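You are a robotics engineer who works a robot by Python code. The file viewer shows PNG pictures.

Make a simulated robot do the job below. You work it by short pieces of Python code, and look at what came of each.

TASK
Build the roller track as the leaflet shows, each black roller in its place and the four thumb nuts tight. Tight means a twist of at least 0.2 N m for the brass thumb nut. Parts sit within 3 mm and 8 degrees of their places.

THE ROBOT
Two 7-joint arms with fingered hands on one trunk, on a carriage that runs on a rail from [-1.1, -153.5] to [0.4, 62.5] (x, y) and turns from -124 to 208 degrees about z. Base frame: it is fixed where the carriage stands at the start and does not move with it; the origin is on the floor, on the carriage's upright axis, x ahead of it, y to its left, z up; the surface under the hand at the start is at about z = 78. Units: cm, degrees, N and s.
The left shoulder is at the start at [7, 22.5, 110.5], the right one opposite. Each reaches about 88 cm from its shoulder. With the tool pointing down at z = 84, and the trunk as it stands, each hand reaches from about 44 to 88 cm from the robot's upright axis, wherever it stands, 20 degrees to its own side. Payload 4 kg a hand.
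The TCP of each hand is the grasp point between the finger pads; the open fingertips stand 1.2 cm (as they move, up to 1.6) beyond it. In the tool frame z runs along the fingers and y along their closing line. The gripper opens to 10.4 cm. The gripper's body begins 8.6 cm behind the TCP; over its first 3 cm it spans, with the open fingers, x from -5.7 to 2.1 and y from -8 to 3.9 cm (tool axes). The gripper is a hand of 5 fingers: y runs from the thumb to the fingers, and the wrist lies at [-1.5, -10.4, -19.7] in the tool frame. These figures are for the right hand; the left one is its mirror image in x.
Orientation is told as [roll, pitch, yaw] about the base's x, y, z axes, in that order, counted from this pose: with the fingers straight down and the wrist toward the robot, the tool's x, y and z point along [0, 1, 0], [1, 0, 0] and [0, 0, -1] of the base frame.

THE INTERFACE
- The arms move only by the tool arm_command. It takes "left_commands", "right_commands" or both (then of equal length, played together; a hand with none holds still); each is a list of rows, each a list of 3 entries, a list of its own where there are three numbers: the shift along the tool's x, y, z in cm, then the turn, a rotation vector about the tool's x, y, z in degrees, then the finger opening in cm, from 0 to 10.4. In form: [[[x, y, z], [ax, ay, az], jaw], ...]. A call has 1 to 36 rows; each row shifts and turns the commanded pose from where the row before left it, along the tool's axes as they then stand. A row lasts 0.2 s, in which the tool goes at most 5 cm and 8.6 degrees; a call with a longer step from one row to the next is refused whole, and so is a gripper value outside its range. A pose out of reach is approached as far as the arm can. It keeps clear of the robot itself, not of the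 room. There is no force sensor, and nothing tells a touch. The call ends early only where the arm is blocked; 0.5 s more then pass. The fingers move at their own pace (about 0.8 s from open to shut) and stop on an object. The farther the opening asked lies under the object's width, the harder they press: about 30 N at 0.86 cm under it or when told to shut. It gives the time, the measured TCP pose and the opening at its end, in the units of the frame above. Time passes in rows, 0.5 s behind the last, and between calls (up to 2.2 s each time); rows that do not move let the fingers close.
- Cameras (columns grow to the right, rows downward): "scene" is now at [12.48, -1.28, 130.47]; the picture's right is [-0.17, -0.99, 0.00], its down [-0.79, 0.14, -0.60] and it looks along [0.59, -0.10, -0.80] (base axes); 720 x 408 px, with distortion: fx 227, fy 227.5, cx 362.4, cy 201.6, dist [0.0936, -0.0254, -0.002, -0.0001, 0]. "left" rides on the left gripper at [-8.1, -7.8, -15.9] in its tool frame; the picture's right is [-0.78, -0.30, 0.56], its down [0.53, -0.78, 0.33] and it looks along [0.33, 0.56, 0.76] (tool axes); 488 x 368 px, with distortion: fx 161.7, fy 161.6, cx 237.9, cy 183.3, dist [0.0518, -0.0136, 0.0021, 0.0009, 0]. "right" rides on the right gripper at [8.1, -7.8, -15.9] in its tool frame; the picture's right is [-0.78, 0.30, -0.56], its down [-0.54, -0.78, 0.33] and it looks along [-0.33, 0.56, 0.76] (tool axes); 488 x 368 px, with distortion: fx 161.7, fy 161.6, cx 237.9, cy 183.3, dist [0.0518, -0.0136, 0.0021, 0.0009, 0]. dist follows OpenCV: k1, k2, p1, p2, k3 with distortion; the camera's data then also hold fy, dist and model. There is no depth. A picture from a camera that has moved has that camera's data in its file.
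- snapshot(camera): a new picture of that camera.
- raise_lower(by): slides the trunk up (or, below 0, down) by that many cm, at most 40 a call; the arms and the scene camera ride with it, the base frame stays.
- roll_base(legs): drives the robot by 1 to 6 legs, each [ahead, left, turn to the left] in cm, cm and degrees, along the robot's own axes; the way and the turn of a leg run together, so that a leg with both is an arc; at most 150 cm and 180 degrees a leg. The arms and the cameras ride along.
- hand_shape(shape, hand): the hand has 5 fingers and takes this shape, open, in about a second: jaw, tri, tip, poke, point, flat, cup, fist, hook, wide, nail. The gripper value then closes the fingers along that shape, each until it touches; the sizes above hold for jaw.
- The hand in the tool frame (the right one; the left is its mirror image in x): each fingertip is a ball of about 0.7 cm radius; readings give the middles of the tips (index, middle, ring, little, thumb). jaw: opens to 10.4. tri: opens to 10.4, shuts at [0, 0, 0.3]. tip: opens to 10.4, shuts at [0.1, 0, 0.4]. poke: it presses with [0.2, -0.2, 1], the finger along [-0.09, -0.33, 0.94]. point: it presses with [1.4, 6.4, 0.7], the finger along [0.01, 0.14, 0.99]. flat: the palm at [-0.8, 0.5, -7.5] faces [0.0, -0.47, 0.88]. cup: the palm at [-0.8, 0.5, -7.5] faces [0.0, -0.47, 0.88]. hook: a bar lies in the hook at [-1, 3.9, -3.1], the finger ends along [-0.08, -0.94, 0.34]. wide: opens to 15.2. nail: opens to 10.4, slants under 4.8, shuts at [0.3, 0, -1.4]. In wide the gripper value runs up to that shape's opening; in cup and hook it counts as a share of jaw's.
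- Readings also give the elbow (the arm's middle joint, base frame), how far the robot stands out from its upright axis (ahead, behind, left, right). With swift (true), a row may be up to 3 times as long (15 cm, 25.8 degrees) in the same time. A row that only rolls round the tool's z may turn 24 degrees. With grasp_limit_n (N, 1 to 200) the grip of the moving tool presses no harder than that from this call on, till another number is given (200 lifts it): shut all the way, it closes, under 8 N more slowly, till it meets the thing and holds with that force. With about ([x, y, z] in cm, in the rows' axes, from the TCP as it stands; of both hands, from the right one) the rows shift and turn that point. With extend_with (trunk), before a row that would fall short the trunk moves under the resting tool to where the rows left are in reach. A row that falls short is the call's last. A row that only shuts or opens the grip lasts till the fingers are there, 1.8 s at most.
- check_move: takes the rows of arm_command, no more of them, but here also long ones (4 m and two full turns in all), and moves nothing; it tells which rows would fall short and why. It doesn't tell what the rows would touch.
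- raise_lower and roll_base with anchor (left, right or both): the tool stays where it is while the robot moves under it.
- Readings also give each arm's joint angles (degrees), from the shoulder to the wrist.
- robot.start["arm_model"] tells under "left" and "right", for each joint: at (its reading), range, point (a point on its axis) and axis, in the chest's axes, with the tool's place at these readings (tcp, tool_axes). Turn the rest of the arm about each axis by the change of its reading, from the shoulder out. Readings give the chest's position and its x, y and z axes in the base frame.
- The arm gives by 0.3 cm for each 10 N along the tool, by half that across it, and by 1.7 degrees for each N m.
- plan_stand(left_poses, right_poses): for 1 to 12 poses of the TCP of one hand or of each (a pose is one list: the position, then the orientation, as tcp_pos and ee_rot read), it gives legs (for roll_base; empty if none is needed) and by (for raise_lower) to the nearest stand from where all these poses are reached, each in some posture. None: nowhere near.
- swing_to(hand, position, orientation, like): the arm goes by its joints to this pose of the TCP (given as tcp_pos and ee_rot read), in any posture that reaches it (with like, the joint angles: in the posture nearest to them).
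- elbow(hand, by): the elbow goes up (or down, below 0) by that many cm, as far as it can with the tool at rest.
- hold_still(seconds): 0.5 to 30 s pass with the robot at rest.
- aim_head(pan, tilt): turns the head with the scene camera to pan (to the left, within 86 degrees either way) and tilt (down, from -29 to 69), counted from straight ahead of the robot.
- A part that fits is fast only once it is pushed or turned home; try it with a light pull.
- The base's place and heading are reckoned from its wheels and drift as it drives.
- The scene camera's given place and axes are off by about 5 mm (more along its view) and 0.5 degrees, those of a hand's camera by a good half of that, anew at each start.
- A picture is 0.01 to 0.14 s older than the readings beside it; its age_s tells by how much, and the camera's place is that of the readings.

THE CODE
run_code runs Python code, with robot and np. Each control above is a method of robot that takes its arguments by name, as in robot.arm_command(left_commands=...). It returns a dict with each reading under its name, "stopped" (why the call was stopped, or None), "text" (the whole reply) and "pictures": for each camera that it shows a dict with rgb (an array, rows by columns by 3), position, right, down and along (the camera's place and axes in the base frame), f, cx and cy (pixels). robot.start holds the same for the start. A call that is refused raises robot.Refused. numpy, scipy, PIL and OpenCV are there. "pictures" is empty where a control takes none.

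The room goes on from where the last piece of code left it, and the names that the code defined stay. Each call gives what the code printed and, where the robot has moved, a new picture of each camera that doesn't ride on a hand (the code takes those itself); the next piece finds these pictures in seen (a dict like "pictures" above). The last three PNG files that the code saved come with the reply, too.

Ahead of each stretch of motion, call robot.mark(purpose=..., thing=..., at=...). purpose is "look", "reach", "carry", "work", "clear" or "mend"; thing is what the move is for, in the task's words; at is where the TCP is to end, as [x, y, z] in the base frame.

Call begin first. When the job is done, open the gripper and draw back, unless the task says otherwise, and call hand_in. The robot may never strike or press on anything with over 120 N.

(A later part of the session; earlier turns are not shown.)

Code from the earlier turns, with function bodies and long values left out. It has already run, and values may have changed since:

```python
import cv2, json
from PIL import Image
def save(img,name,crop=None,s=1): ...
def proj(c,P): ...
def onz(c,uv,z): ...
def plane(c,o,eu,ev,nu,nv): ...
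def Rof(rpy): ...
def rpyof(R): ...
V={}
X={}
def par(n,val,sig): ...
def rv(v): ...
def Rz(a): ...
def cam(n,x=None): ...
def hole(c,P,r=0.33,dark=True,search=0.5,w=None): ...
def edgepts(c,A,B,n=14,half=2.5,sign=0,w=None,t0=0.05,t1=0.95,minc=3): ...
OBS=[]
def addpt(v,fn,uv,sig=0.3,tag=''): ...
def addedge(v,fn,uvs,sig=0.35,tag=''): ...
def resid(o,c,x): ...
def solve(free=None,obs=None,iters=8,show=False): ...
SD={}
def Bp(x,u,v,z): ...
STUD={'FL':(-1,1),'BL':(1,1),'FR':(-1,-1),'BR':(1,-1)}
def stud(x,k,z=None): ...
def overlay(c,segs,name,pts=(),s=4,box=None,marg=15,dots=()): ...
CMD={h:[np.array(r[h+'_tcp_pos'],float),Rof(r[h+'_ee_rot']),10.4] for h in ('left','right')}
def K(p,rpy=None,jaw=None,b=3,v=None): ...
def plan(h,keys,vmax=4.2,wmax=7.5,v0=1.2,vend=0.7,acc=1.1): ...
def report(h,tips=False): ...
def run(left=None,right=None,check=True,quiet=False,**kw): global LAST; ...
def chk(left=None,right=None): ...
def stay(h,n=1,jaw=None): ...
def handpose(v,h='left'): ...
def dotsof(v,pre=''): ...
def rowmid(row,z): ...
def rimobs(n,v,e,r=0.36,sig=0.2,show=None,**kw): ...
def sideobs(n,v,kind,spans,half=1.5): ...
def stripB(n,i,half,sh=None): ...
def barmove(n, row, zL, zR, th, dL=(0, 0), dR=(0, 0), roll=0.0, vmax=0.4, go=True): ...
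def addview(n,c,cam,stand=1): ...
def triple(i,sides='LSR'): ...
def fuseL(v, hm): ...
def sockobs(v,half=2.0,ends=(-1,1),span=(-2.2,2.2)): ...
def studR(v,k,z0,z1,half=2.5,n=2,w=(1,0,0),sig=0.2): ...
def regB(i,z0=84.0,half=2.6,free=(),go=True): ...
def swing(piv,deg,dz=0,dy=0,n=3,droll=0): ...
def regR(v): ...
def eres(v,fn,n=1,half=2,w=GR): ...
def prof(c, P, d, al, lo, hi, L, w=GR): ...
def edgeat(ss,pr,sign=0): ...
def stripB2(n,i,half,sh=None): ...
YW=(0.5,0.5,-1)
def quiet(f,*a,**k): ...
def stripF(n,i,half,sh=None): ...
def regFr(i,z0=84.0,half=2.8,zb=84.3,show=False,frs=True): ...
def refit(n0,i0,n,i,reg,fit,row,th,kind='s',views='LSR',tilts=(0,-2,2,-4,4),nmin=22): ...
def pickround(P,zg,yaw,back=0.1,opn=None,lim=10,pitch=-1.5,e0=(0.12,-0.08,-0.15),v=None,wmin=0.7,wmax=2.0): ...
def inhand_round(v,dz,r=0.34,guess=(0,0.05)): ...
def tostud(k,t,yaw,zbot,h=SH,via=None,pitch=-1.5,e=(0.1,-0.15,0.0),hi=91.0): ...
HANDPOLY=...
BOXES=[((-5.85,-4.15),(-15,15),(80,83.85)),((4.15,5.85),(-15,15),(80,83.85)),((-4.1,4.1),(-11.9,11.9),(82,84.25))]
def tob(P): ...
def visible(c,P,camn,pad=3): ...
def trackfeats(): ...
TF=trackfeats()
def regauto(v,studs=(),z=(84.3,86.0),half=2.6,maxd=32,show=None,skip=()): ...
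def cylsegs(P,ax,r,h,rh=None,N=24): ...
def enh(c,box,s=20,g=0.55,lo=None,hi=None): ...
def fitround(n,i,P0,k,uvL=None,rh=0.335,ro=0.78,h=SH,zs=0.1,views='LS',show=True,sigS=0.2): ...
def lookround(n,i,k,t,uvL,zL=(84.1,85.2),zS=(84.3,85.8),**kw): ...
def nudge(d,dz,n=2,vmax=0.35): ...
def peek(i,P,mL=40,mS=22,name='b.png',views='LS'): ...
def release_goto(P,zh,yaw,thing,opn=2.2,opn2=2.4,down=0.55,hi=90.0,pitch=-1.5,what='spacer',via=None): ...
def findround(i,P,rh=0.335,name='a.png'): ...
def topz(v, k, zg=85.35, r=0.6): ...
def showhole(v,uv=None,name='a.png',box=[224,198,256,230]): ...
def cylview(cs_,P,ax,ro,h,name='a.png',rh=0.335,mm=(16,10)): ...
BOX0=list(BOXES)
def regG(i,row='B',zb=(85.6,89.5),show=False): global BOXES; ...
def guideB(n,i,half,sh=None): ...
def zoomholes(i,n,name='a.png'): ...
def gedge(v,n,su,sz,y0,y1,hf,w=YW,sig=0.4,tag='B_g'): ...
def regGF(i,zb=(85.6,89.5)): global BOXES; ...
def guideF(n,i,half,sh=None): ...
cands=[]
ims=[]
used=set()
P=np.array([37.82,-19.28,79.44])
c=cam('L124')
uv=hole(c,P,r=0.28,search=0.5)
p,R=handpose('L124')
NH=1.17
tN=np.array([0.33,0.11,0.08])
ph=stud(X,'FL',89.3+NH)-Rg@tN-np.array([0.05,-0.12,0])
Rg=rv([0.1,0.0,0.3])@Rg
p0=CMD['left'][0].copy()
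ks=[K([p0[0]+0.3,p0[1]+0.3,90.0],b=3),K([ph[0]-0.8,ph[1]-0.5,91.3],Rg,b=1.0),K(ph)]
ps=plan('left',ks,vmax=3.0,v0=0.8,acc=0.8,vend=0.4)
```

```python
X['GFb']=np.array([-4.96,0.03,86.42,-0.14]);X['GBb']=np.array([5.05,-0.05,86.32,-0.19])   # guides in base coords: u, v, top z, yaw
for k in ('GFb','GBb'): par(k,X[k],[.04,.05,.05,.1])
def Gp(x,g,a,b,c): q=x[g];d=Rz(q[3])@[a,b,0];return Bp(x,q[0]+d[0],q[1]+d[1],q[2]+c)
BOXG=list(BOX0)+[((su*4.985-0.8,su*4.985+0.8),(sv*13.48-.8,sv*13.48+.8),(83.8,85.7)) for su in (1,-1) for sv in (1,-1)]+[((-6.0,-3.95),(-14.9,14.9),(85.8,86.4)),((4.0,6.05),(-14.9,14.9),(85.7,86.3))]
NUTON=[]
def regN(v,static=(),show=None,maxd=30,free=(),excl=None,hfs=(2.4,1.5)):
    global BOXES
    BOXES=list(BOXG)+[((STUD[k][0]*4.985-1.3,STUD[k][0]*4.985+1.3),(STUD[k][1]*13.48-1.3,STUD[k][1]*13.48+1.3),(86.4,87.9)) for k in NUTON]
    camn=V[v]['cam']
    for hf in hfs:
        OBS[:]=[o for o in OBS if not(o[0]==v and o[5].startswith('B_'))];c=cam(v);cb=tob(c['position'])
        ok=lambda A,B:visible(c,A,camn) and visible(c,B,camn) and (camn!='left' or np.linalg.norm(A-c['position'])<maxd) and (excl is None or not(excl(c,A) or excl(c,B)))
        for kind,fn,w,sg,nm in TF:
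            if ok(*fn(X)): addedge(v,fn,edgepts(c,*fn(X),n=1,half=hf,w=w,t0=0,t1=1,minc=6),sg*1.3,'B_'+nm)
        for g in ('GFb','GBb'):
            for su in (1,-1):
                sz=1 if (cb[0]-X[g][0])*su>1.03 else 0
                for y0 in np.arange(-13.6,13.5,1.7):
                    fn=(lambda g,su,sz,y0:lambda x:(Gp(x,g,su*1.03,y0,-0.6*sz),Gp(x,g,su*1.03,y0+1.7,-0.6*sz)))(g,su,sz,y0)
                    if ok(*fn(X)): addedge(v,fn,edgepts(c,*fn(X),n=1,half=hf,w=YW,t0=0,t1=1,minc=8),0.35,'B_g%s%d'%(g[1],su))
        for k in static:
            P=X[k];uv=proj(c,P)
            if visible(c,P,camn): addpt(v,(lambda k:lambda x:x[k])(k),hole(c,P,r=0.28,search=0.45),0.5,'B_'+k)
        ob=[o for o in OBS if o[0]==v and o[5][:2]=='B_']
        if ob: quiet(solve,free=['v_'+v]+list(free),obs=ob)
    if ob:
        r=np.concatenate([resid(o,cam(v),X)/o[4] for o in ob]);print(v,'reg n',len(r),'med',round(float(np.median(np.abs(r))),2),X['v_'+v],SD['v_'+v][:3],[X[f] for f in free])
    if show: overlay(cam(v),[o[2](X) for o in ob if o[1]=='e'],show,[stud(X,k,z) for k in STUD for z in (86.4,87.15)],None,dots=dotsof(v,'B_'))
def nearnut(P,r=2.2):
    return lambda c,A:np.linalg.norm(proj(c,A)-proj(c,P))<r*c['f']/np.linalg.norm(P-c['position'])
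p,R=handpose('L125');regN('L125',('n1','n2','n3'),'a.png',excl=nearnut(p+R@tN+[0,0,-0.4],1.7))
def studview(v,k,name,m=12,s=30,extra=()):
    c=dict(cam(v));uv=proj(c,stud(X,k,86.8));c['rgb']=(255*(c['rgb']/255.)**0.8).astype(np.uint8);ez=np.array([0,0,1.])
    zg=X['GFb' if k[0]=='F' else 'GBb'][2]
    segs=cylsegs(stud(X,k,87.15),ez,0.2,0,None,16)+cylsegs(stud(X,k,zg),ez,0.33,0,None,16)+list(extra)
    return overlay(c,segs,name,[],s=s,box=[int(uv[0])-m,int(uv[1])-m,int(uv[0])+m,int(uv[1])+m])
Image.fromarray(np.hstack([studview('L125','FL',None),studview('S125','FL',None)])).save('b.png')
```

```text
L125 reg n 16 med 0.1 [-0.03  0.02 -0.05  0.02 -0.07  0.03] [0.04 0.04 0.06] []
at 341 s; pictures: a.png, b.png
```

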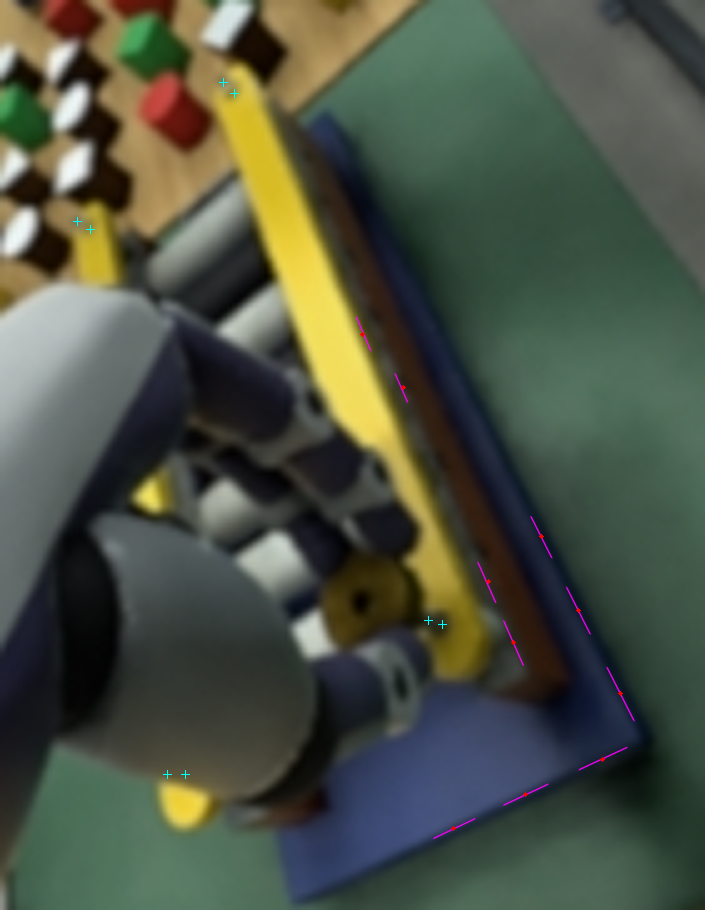

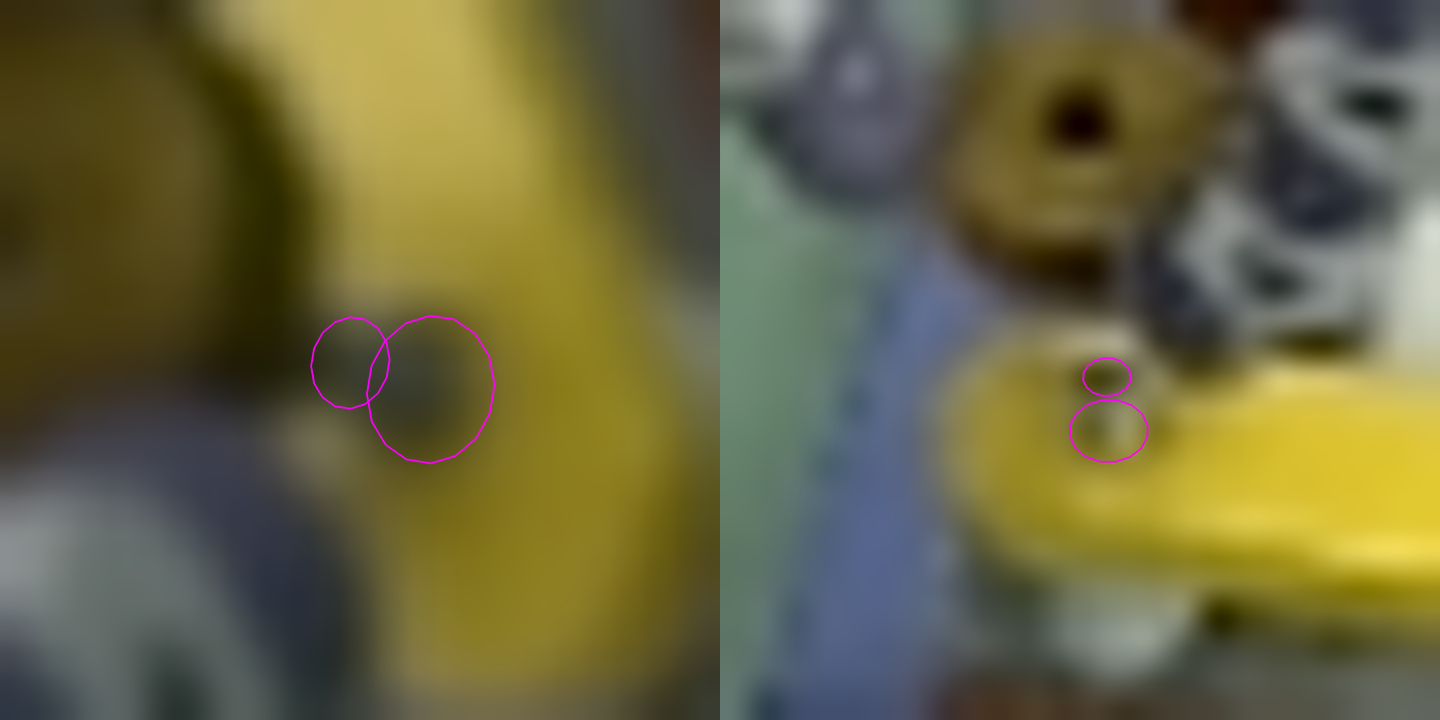

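```python
p,R=handpose('L125')
d=fitround('N1',125,p+R@tN,'FL',None,rh=0.28,ro=1.22,h=NH,zs=0.1)
showhole('L125',hole(cam('L125'),X['N1'],r=0.28,search=0.3))
print(HANDPOLY.reshape(-1,2).tolist())
```

```text
FL mouth - stud [-0.04  0.16  2.31] sd [0.06 0.06 0.09] [array([ 0.  , -0.01]), array([-0.01, -0.01])] in hand [0.34 0.07 0.09] exec err [ 0.   -0.01  0.02]
[236.72 216.02]
[[0.0, 368.0], [0.0, 232.0], [64.0, 224.0], [120.0, 188.0], [170.0, 148.0], [200.0, 150.0], [230.0, 162.0], [248.0, 185.0], [256.0, 200.0], [256.0, 240.0], [232.0, 262.0], [205.0, 268.0], [178.0, 252.0], [172.0, 282.0], [132.0, 322.0], [130.0, 368.0]]
at 341 s; pictures: b.png, a.png
```

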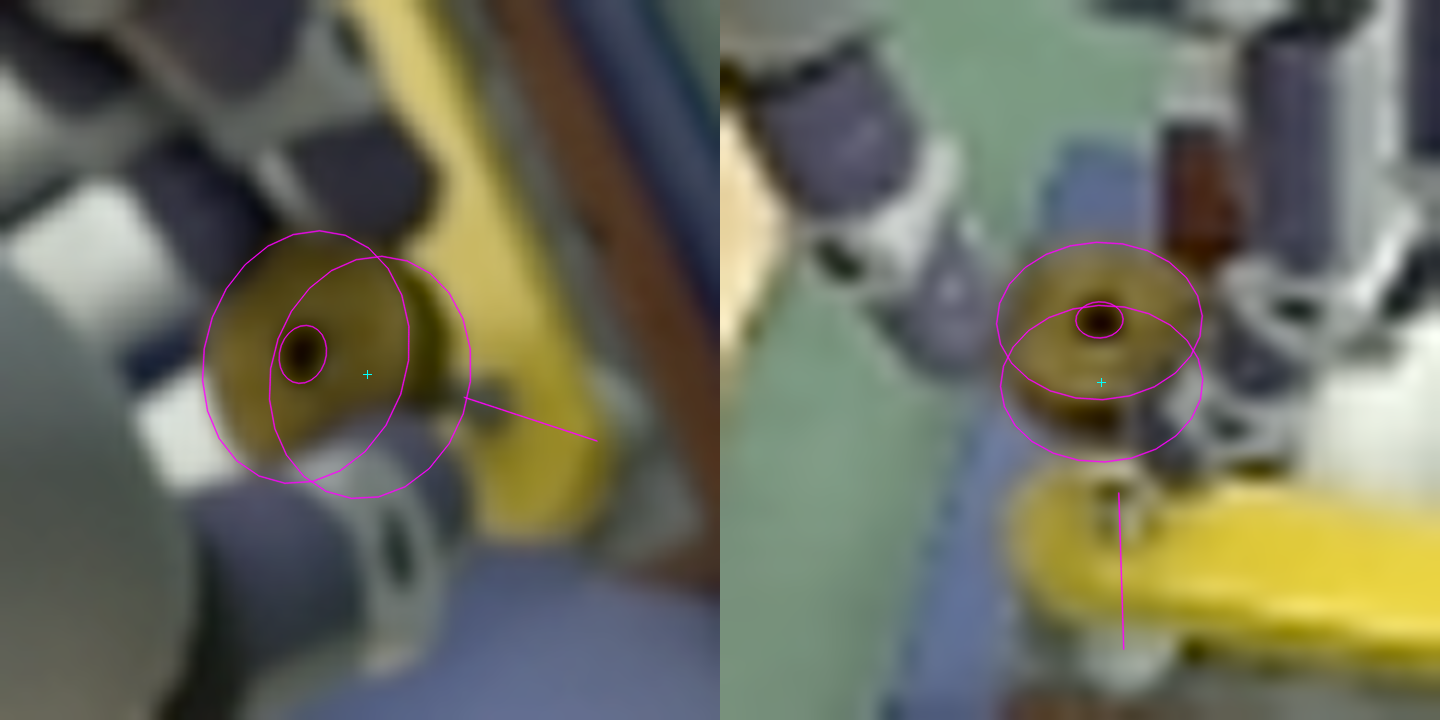

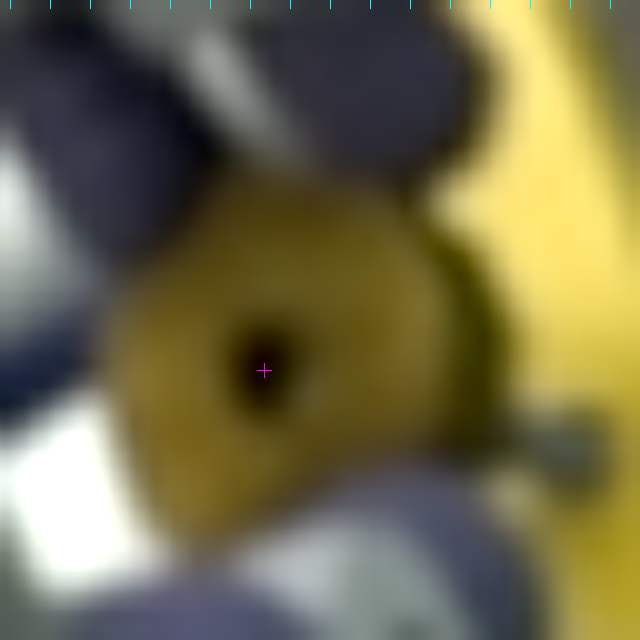

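```python
HANDPOLY=np.array([[0,368],[0,232],[64,224],[120,188],[170,148],[200,150],[222,162],[243,185],[252,200],[254,222],[254,240],[232,252],[222,264],[205,268],[178,252],[172,282],[132,322],[130,368]],np.float32).reshape(HANDPOLY.shape[:0]+(-1,)+HANDPOLY.shape[1:])
nudge([0.03,-0.13],-1.75,vmax=0.5)
def looknut(n,i,k,t,static=(),uvL=None,views='LS',zs=0.06,show=True):
    triple(i,views);p,R=handpose('L%d'%i);regN('L%d'%i,static,excl=nearnut(p+R@t+[0,0,-0.4],1.5))
    p,R=handpose('L%d'%i);return fitround(n,i,p+R@t,k,uvL,rh=0.28,ro=1.22,h=NH,zs=zs,views=views,show=show)
tN=np.array([0.34,0.08,0.09])
d=looknut('N1b',126,'FL',tN,('n1','n2','n3'))
```

```text
left t 342.2 pos [ 45.53 -14.22  88.69] rpy [  0.1   0.  -89.8] w 1.66 | err [-0.01  0.03 -0.11] [-0.1 -0.1 -0.1] | q [95, 50, -100, 112, 112, -51, -37] chest [-0.17, -24.21, 110.5] 
L126 reg n 21 med 0.33 [-0.08  0.06  0.03  0.02 -0.02 -0.05] [0.04 0.04 0.06] []
FL mouth - stud [0.07 0.   0.41] sd [0.05 0.05 0.06] [array([-0.02, -0.01]), array([-0.03,  0.02])] in hand [0.35 0.06 0.1 ] exec err [ 0.07 -0.04 -0.12]
at 342 s; pictures: scene, b.png
```

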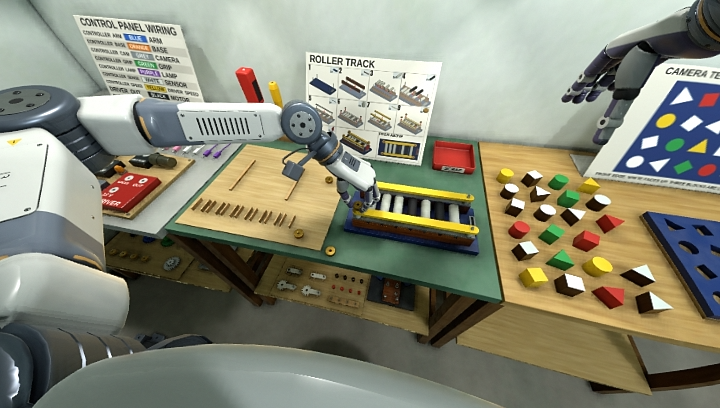

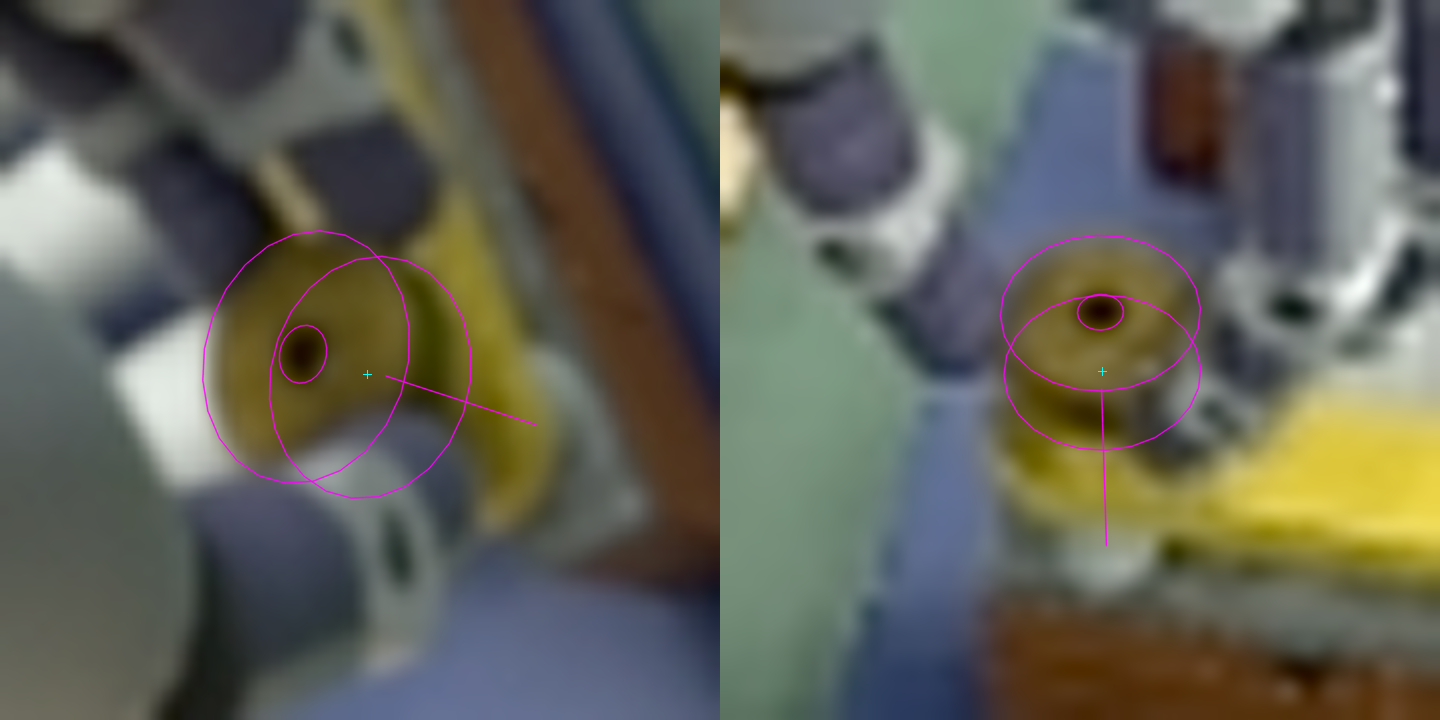

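```python
nudge([-0.01,0.0],-0.85,vmax=0.25)
d=looknut('N1c',127,'FL',tN,('n1','n2','n3'));report('left',True)
```

```text
left t 343.5 pos [ 45.51 -14.36  88.05] rpy [  0.2   0.  -89.8] w 1.65 | err [-0.02 -0.11  0.1 ] [-0.1 -0.2 -0.1] | q [95, 50, -101, 112, 112, -51, -37] chest [-0.19, -24.2, 110.5] 
L127 reg n 20 med 0.31 [ 0.03 -0.04 -0.04  0.01 -0.02 -0.05] [0.04 0.04 0.06] []
FL mouth - stud [ 0.05 -0.03 -0.18] sd [0.05 0.05 0.06] [array([-0.  ,  0.01]), array([0.01, 0.03])] in hand [0.44 0.03 0.09] exec err [-0.03 -0.1   0.12]
left t 343.5 pos [ 45.51 -14.36  88.05] rpy [  0.2   0.  -89.8] w 1.65 | err [-0.02 -0.11  0.1 ] [-0.1 -0.2 -0.1] | q [95, 50, -101, 112, 112, -51, -37] chest [-0.19, -24.2, 110.5] 
  tips [[-0.8, 1.26, 0.4], [0.91, 1.61, 0.38], [2.65, -0.5, -6.49], [3.68, -0.52, -7.01], [0.09, -1.72, 0.35]]
at 344 s; pictures: scene, b.png
```

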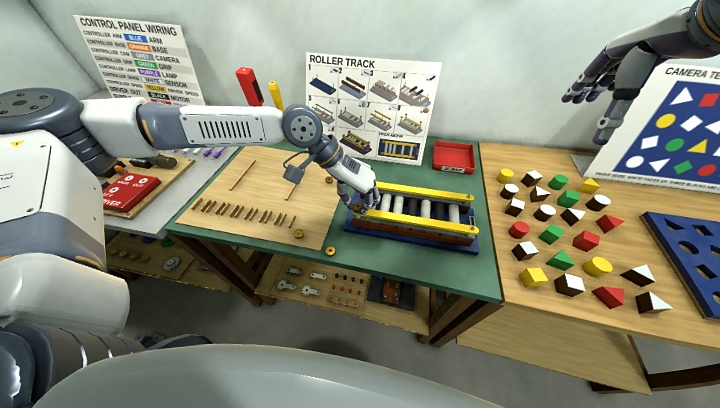

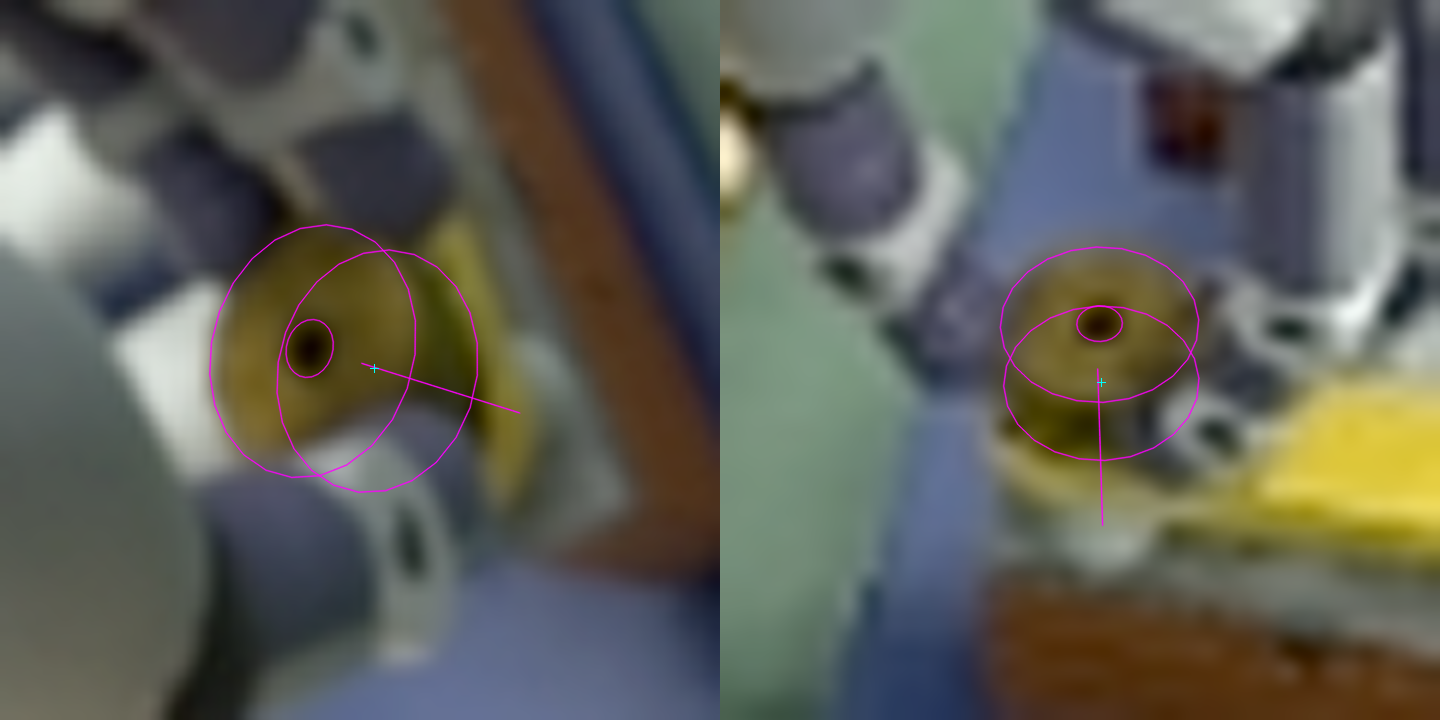

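```python
def turnpath(ax,deg,dz=0,step=8.4,jaw=None,h='left',ease=True):
    p0,R_,j=CMD[h][0].copy(),CMD[h][1],CMD[h][2] if jaw is None else jaw
    m=int(np.ceil(abs(deg)/step));ts=np.linspace(0,1,m+1)[1:];ax=np.array([ax[0],ax[1],p0[2]])
    return [(ax+Rz(deg*t)@(p0-ax)+[0,0,dz*t],Rz(deg*t)@R_,j) for t in ts]
axc=CMD['left'][0]+CMD['left'][1]@np.array([0.40,0.05,0.09]);print(axc,CMD['left'][0],rpyof(CMD['left'][1]))
for dg in (-130,-150,-170):
    t=chk(turnpath(axc,dg))
print(robot.start['arm_model']['left'].keys() if hasattr(robot.start['arm_model']['left'],'keys') else robot.start['arm_model']['left'])
```

```text
[ 45.93 -14.3   87.86] [ 45.53 -14.25  87.95] [  0.    0.1 -89.7]
16 rows: every row is in reach
left fingertips at the last pose, as now bent (base frame): [[45.8, -12.7, 87.4], [44.4, -13.7, 87.4], [44.9, -16.3, 94.3], [44.2, -17.2, 94.8], [47.5, -15.2, 87.5]]
18 rows: every row is in reach
left fingertips at the last pose, as now bent (base frame): [[46.4, -12.7, 87.4], [44.7, -13.2, 87.4], [44.3, -15.9, 94.3], [43.3, -16.4, 94.8], [47.0, -15.7, 87.5]]
21 rows: left hand would fall short: row 21 (row 21: joint 6, 7 at its end (1 is at the shoulder); short by 0.2 cm and 8.0 degrees; another posture of the arm reaches the last pose; with extend_with the robot looks for a place from which the rows are in reach)
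left fingertips at the last pose, as now bent (base frame): [[46.9, -13.0, 87.4], [45.2, -12.9, 87.4], [43.9, -15.2, 94.3], [42.8, -15.4, 94.8], [46.5, -16.0, 87.5]]
dict_keys(['at', 'range', 'point', 'axis', 'slides', 'tcp', 'tool_axes'])
at 344 s; pictures: scene
```

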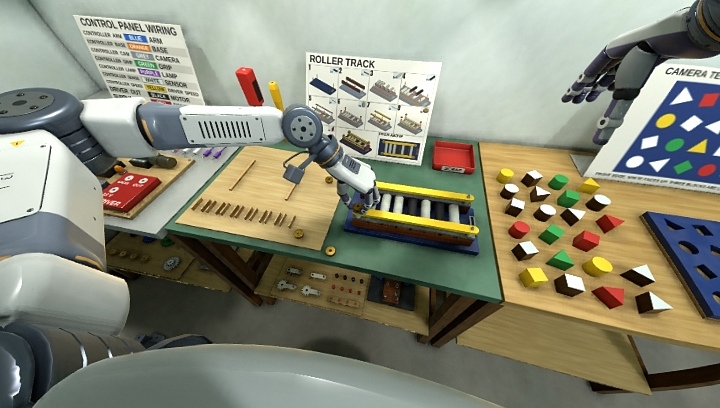

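```python
robot.mark(purpose='work',thing='brass thumb nut',at=[46.2,-14.1,87.8])
ps=turnpath(axc,-140,dz=-0.05)
run(ps,quiet=True);report('left',True)
triple(128,'LS');p,R=handpose('L128');regN('L128',('n1','n2','n3'),excl=nearnut(p+R@tN+[0,0,-0.4],1.5));p,R=handpose('L128')
d=fitround('N1d',128,p+R@tN,'FL',None,rh=0.28,ro=1.22,h=NH,zs=0.15,views='L');save(V['L128']['c']['rgb'],'a.png',s=3)
```

```text
left t 347.3 pos [ 46.27 -14.11  87.96] rpy [  0.1   0.2 130.2] w 1.61 | err [ 0.01 -0.03  0.06] [-0.14  0.01 -0.1 ] | q [100, 16, -108, 89, 114, -110, -159] chest [-0.24, -24.32, 110.34] 
  tips [[-0.92, 1.23, 0.39], [0.87, 1.74, 0.44], [2.65, -0.5, -6.49], [3.68, -0.52, -7.01], [-0.03, -1.57, 0.24]]
L128 reg n 34 med 0.56 [-0.01  0.04  0.17 -0.01  0.09  0.12] [0.03 0.05 0.03] []
FL mouth - stud [ 0.06 -0.04 -0.12] sd [0.11 0.04 0.14] [array([ 0.01, -0.  ])] in hand [0.51 0.09 0.08] exec err [ 0.13 -0.06  0.22]
at 347 s; pictures: scene, b.png, a.png
```

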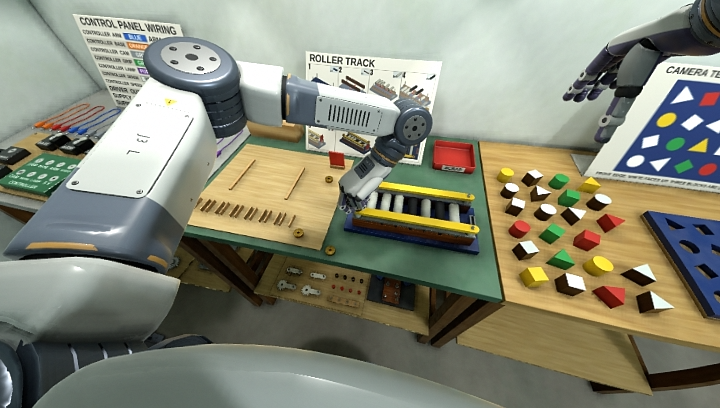

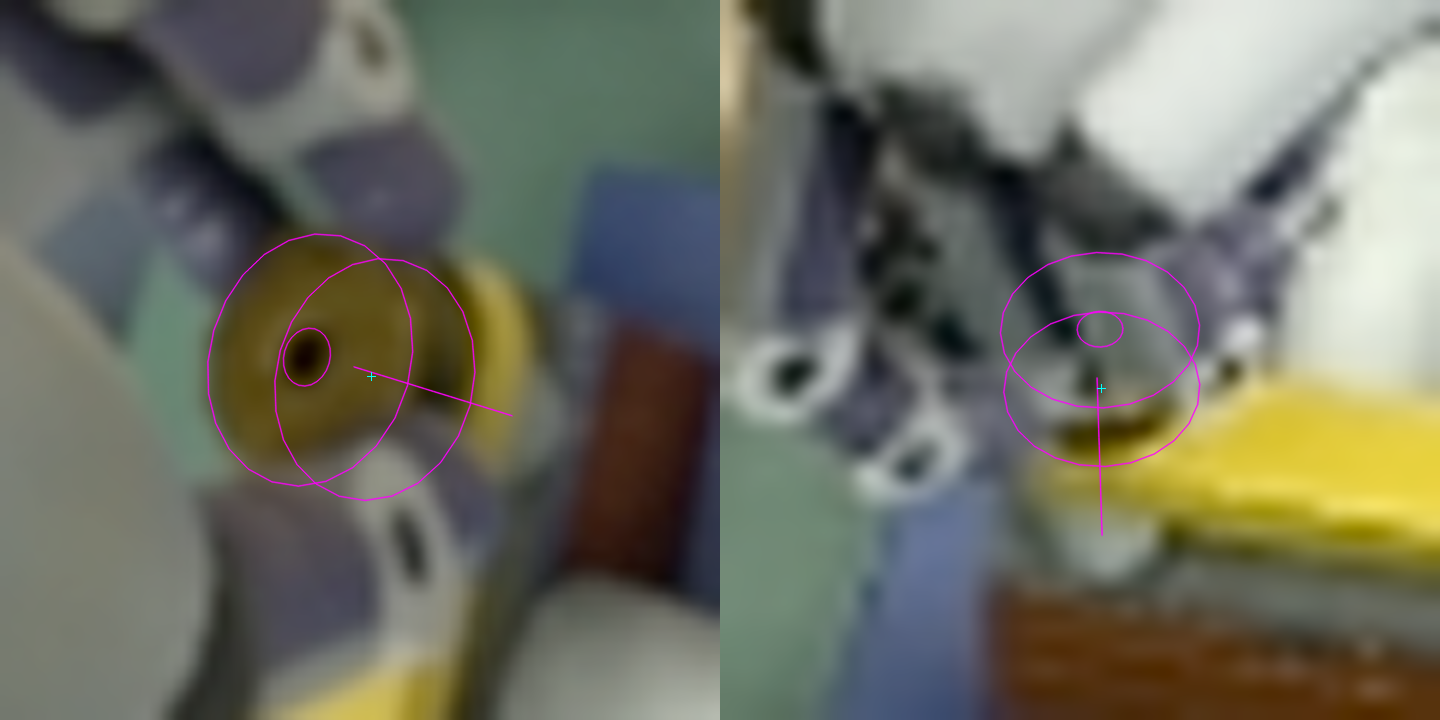

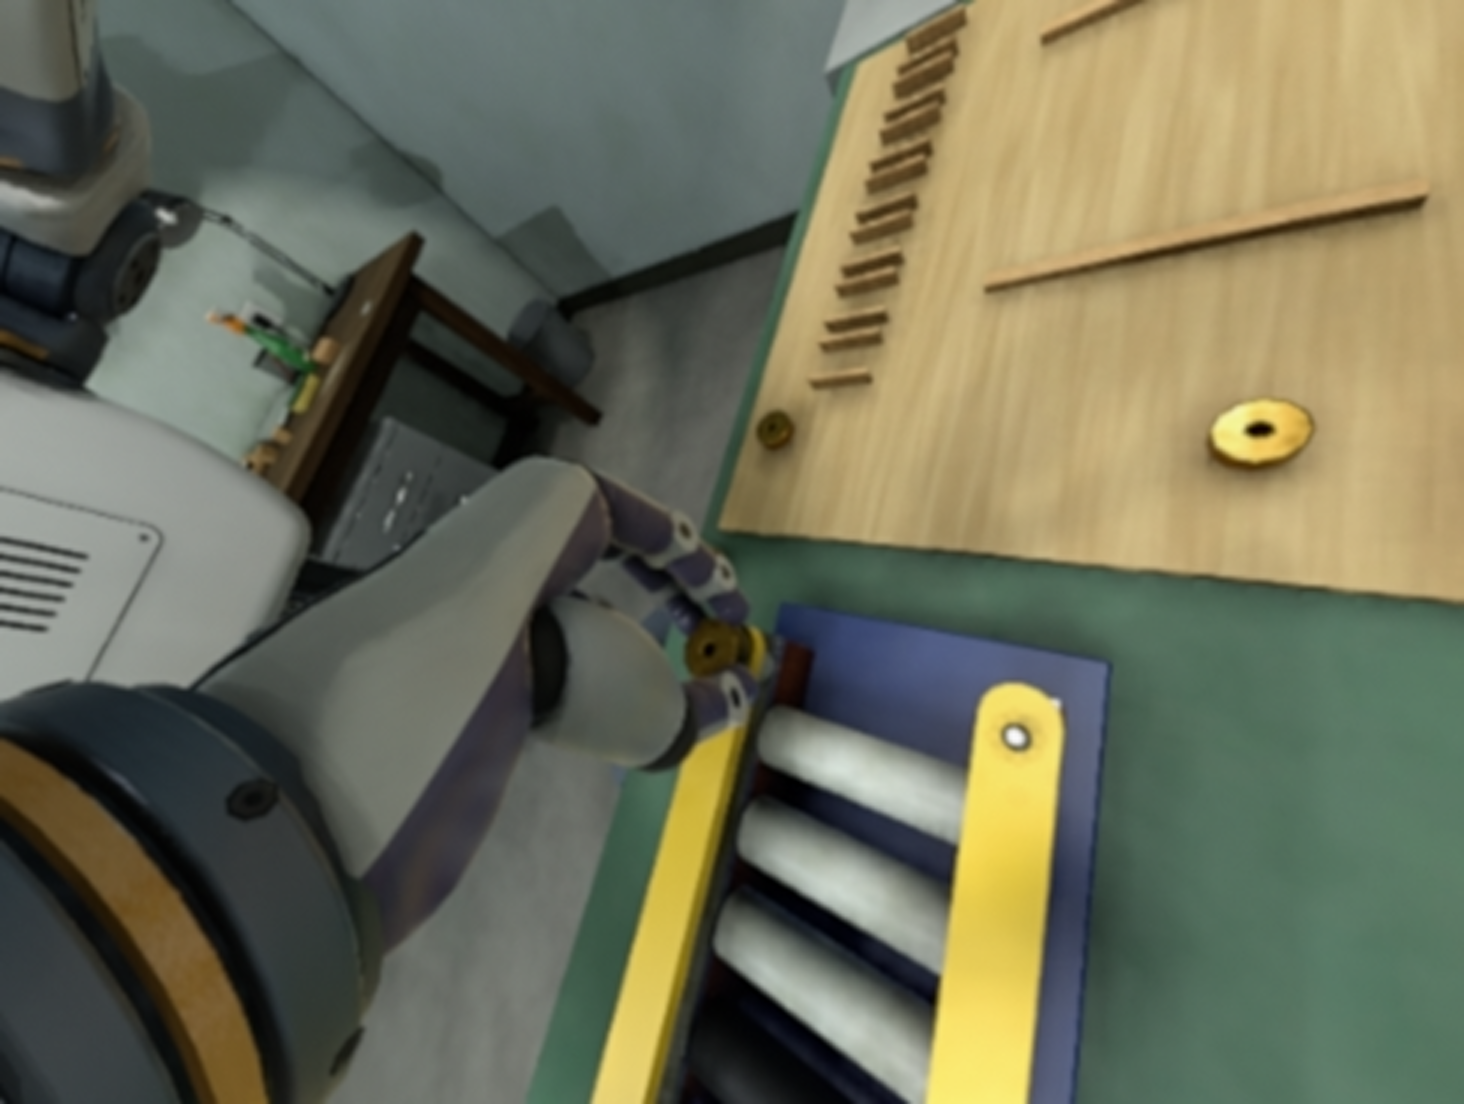

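```python
p0,R_=CMD['left'][0].copy(),CMD['left'][1]
run([(p0+[0,0,0.25],R_,0),(p0+[0,0,0.48],R_,0)],quiet=True);report('left',True)
def nutz(i,k,P0=None,static=(),reg=True):
    # height of the nut's top, taking it to be on the stud's axis
    v='L%d'%i
    if reg:
        p,R=handpose(v);regN(v,static,excl=nearnut(p+R@tN+[0,0,-0.4],1.7))
    p,R=handpose(v);c=cam(v);P=p+R@tN if P0 is None else P0;uv=hole(c,P,r=0.28,search=0.45)
    A=stud(X,k,0)+SOFF[k];a,b=onz(c,uv,87.0),onz(c,uv,88.0);d=(b-a)[:2];s=((A-a)[:2]@d)/(d@d);side=np.cross(np.r_[d/np.linalg.norm(d),0],np.r_[(A-a)[:2],0])[2]
    print('uv',uv,'nut top z',round(87+s,2),'side miss',round(side,2),'hand z',round(p[2],2),'exec',p-CMD['left'][0],'in hand',R.T@(a+(b-a)*s-p));return 87+s
SOFF={'FL':np.array([0.03,0,0]),'BL':np.array([0.1,0,0]),'FR':np.array([-0.06,0.02,0]),'BR':np.array([-0.03,0,0])}
triple(129,'LS')
for i in (127,128): nutz(i,'FL',reg=False)
nutz(129,'FL',static=('n1','n2'))
ims=[cv2.resize(enh(V['L%d'%i]['c'],[218,194,268,244],s=10,g=0.7),(480,480)) for i in (127,128,129)];Image.fromarray(np.hstack(ims)).save('a.png')
```

```text
left t 348.1 pos [ 46.37 -14.02  88.1 ] rpy [  0.2   0.2 130.2] w 1.6 | err [ 0.11  0.06 -0.28] [-0.21  0.09 -0.1 ] | q [103, 14, -112, 89, 116, -107, -160] chest [-0.06, -24.25, 110.36] 
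  tips [[-0.92, 1.23, 0.39], [0.74, 1.69, 0.4], [2.65, -0.5, -6.49], [3.68, -0.52, -7.01], [0.05, -1.59, 0.33]]
uv [236.3  216.52] nut top z 88.04 side miss -0.01 hand z 88.07 exec [-0.77 -0.28 -0.31] in hand [0.41 0.01 0.04]
uv [236.06 216.25] nut top z 88.01 side miss 0.04 hand z 88.12 exec [ 0.13 -0.06 -0.26] in hand [0.53 0.11 0.11]
L129 reg n 34 med 0.58 [-0.03  0.03  0.26 -0.12  0.15 -0.01] [0.03 0.05 0.03] []
uv [236.62 216.28] nut top z 88.01 side miss 0.05 hand z 88.33 exec [ 0.13 -0.09 -0.05] in hand [0.52 0.13 0.32]
at 348 s; pictures: scene, a.png
```

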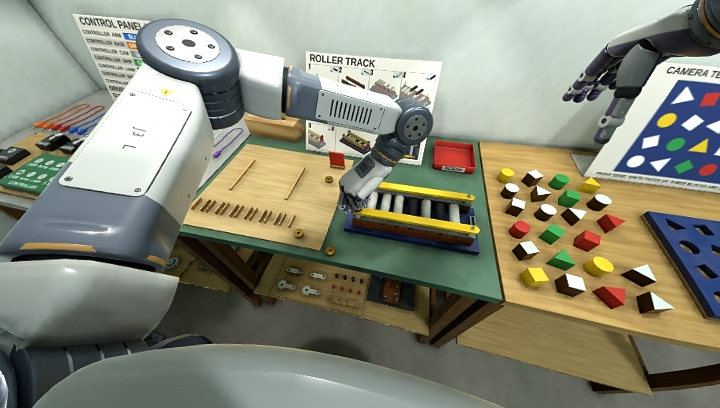

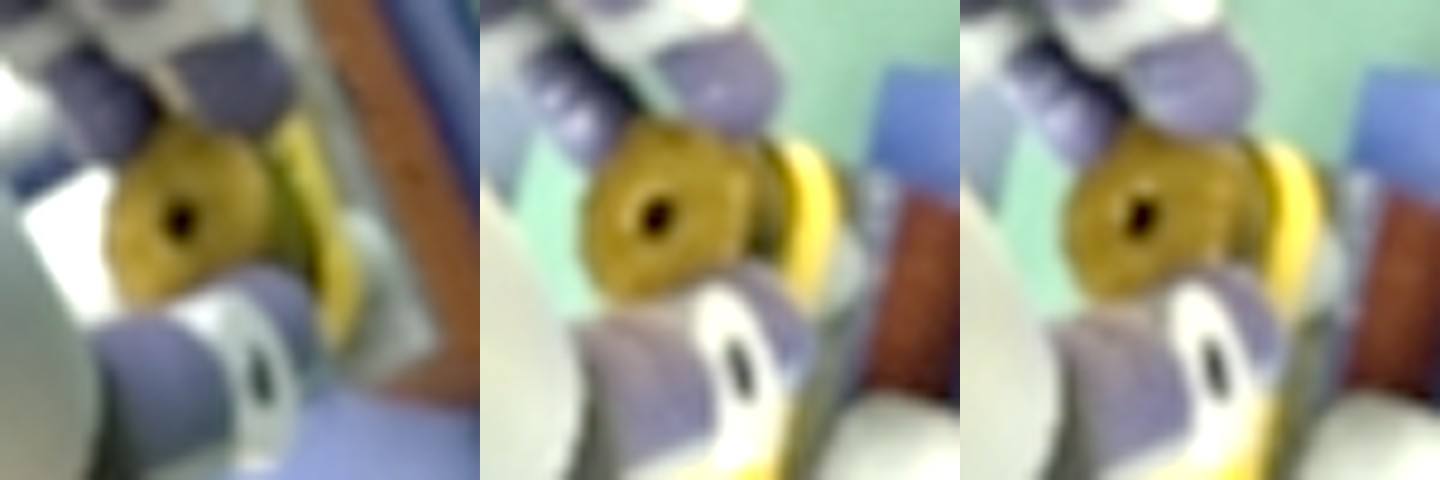

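```python
def yawof(R): return rpyof(R)[2]
YAW={'left':-229.7}
def rollpath(p,R,deg,step,jaw):
    # pure roll about the tool's z; deg is counted as base yaw (anticlockwise from above)
    m=int(np.ceil(abs(deg)/step-1e-6));w=np.ones(m)
    if m>4 and step>10: w=np.r_[0.55,np.ones(m-1),0.55]
    ts=np.cumsum(w)/w.sum()
    return [(p,R@Rz(-deg*t),jaw) for t in ts]
AX={'FL':stud(X,'FL',0)+SOFF['FL']-np.array([0.05,-0.07,0])}
R0=Rof([0,0,YAW['left']]);pA=np.r_[AX['FL'][:2],88.3]
ps=[(CMD['left'][0],CMD['left'][1],4.2),(pA,R0,4.2)]
for y1 in (60,70,80):
    chk(ps+rollpath(pA,R0,y1-YAW['left'],23.5,4.2))
```

```text
16 rows: every row is in reach
left fingertips at the last pose, as now bent (base frame): [[47.2, -13.7, 87.8], [46.0, -12.4, 87.8], [43.4, -13.4, 94.7], [42.4, -12.8, 95.2], [45.0, -15.6, 87.9]]
16 rows: every row is in reach
left fingertips at the last pose, as now bent (base frame): [[47.1, -13.5, 87.8], [45.7, -12.4, 87.8], [43.2, -13.8, 94.7], [42.2, -13.5, 95.2], [45.2, -15.8, 87.9]]
17 rows: every row is in reach
left fingertips at the last pose, as now bent (base frame): [[47.0, -13.3, 87.8], [45.4, -12.5, 87.8], [43.2, -14.3, 94.7], [42.1, -14.1, 95.2], [45.5, -15.9, 87.9]]
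at 348 s; pictures: scene
```

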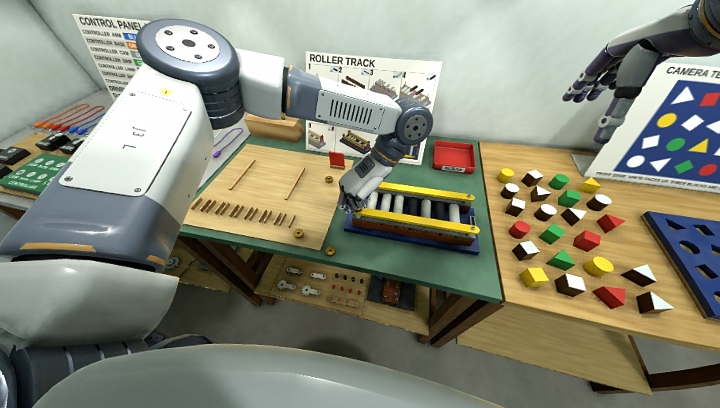

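```python
ps=[(CMD['left'][0]-[0,0,0.1],CMD['left'][1],4.2),(pA,R0,4.2)]+rollpath(pA,R0,70-YAW['left'],20,4.2)
ps+=[(np.r_[pA[:2],88.1],ps[-1][1],3.4)]
run(ps,quiet=True);report('left',True);YAW['left']=70
triple(130,'LS');tN=np.array([0,0,0.05]);nutz(130,'FL',static=('n3',))
peek(130,stud(X,'FL',87.8),mL=35,mS=18,name='a.png');save(V['L130']['c']['rgb'],'b.png',s=2)
```

```text
left t 354.0 pos [ 45.86 -14.38  87.96] rpy [-0.2 -0.2 69.6] w 3.53 | err [-0.01 -0.1  -0.14] [ 0.12 -0.26 -0.4 ] | q [109, 15, -115, 111, 88, -100, 161] chest [-0.09, -24.29, 110.65] 
  tips [[-0.89, 2.54, 0.43], [0.92, 2.42, 0.37], [2.57, -0.74, -5.5], [3.66, -0.86, -6.23], [0.05, -2.43, 0.3]]
L130 reg n 27 med 0.61 [ 0.05  0.01  0.08 -0.01 -0.02 -0.01] [0.03 0.06 0.02] []
uv [239.01 214.69] nut top z 87.97 side miss -0.0 hand z 88.02 exec [ 0.05 -0.12 -0.08] in hand [0.02 0.05 0.05]
at 354 s; pictures: scene, a.png, b.png
```

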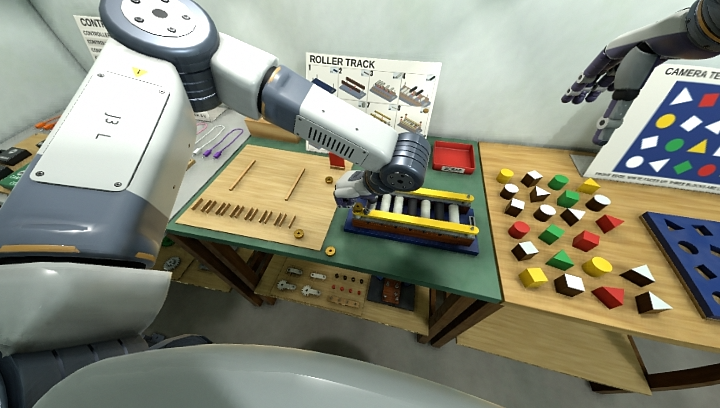

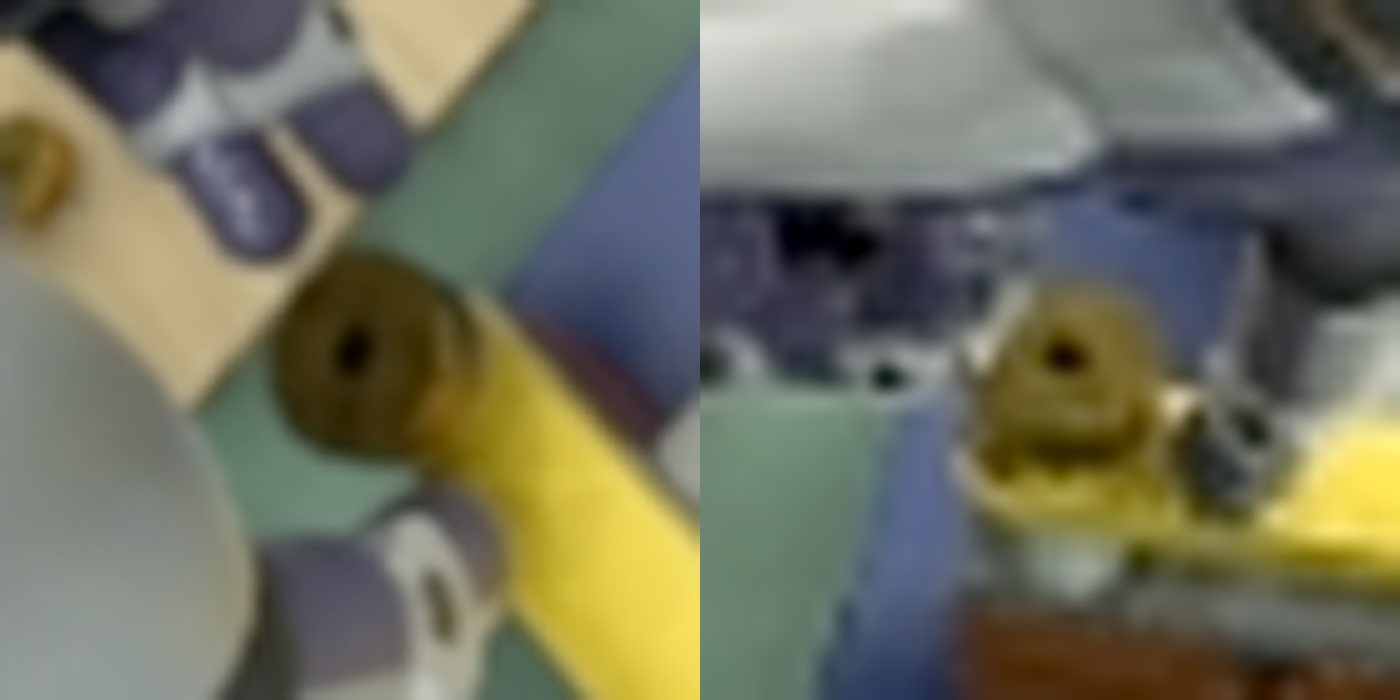

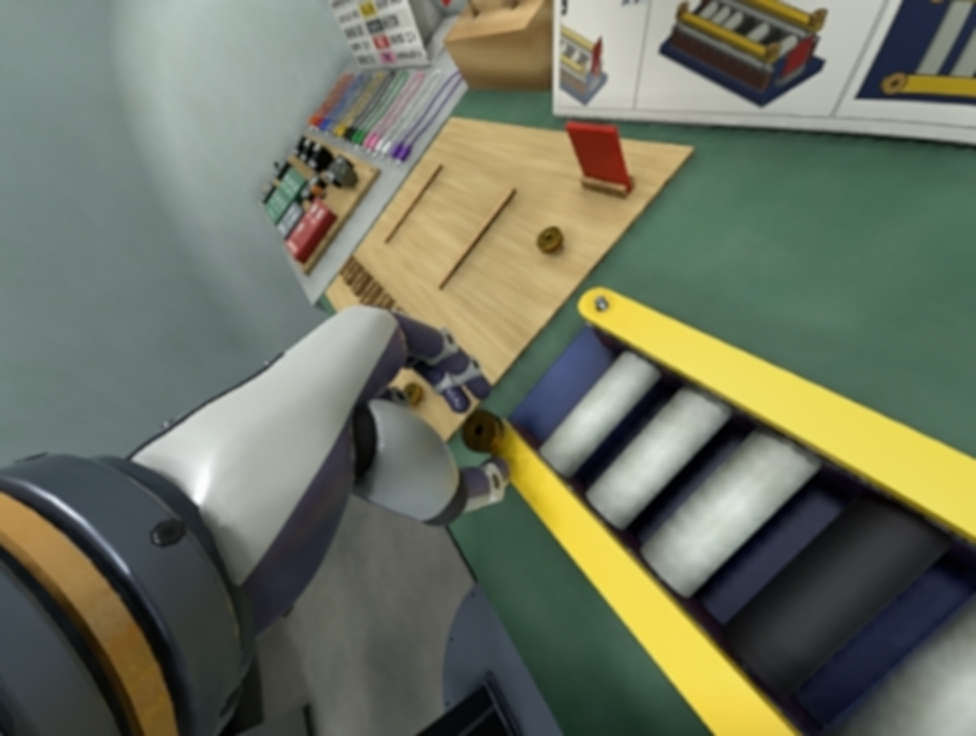

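```python
def nutzS(i,k,z0):
    c=cam('S%d'%i);A=stud(X,k,0)+SOFF[k];uv=hole(c,np.r_[A[:2],z0],r=0.28,search=0.4);a,b=onz(c,uv,87.0),onz(c,uv,88.0);d=(b-a)[:2];s=((A-a)[:2]@d)/(d@d)
    print('S nut top z',round(87+s,2),'side',round(np.cross(np.r_[d/np.linalg.norm(d),0],np.r_[(A-a)[:2],0])[2],2));return 87+s
nutzS(130,'FL',88.0)
run(stay('left',1,0.0),grasp_limit_n=10,quiet=True);report('left',True)
p,R=CMD['left'][0]-[0,0,0.08],CMD['left'][1]
run([(p,R,0)]+rollpath(p,R,-300,15,0),quiet=True);report('left',True);YAW['left']=-230
triple(131,'LS');nutz(131,'FL',static=('n1','n2'))
ims=[cv2.resize(enh(V['L%d'%i]['c'],[218,194,268,244],s=10,g=0.7),(480,480)) for i in (128,130,131)];Image.fromarray(np.hstack(ims)).save('a.png')
```

```text
S nut top z 88.07 side 0.01
left t 355.4 pos [ 45.83 -14.39  87.95] rpy [-0.1 -0.2 69.5] w 1.86 | err [-0.04 -0.11 -0.15] [ 0.15 -0.16 -0.5 ] | q [109, 15, -115, 111, 88, -100, 161] chest [-0.1, -24.31, 110.65] 
  tips [[-0.9, 1.62, 0.43], [0.87, 1.51, 0.45], [2.52, -0.72, -5.75], [3.56, -0.79, -6.38], [-0.03, -1.76, 0.34]]
left t 360.4 pos [ 45.82 -14.39  87.96] rpy [  0.5   0.  129.3] w 1.59 | err [-0.05 -0.11 -0.06] [-0.32  0.38 -0.7 ] | q [102, 14, -111, 90, 115, -107, -160] chest [-0.09, -24.31, 110.69] 
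  tips [[-0.72, 1.46, 0.43], [0.95, 1.32, 0.32], [2.51, -0.46, -6.57], [3.64, -0.5, -7.03], [0.01, -1.77, 0.3]]
L131 reg n 33 med 0.59 [ 0.01 -0.1   0.18 -0.09  0.11  0.04] [0.03 0.05 0.03] []
uv [239.68 214.78] nut top z 87.98 side miss 0.01 hand z 88.13 exec [ 0.02 -0.13  0.11] in hand [-0.06  0.02  0.15]
at 360 s; pictures: scene, a.png
```

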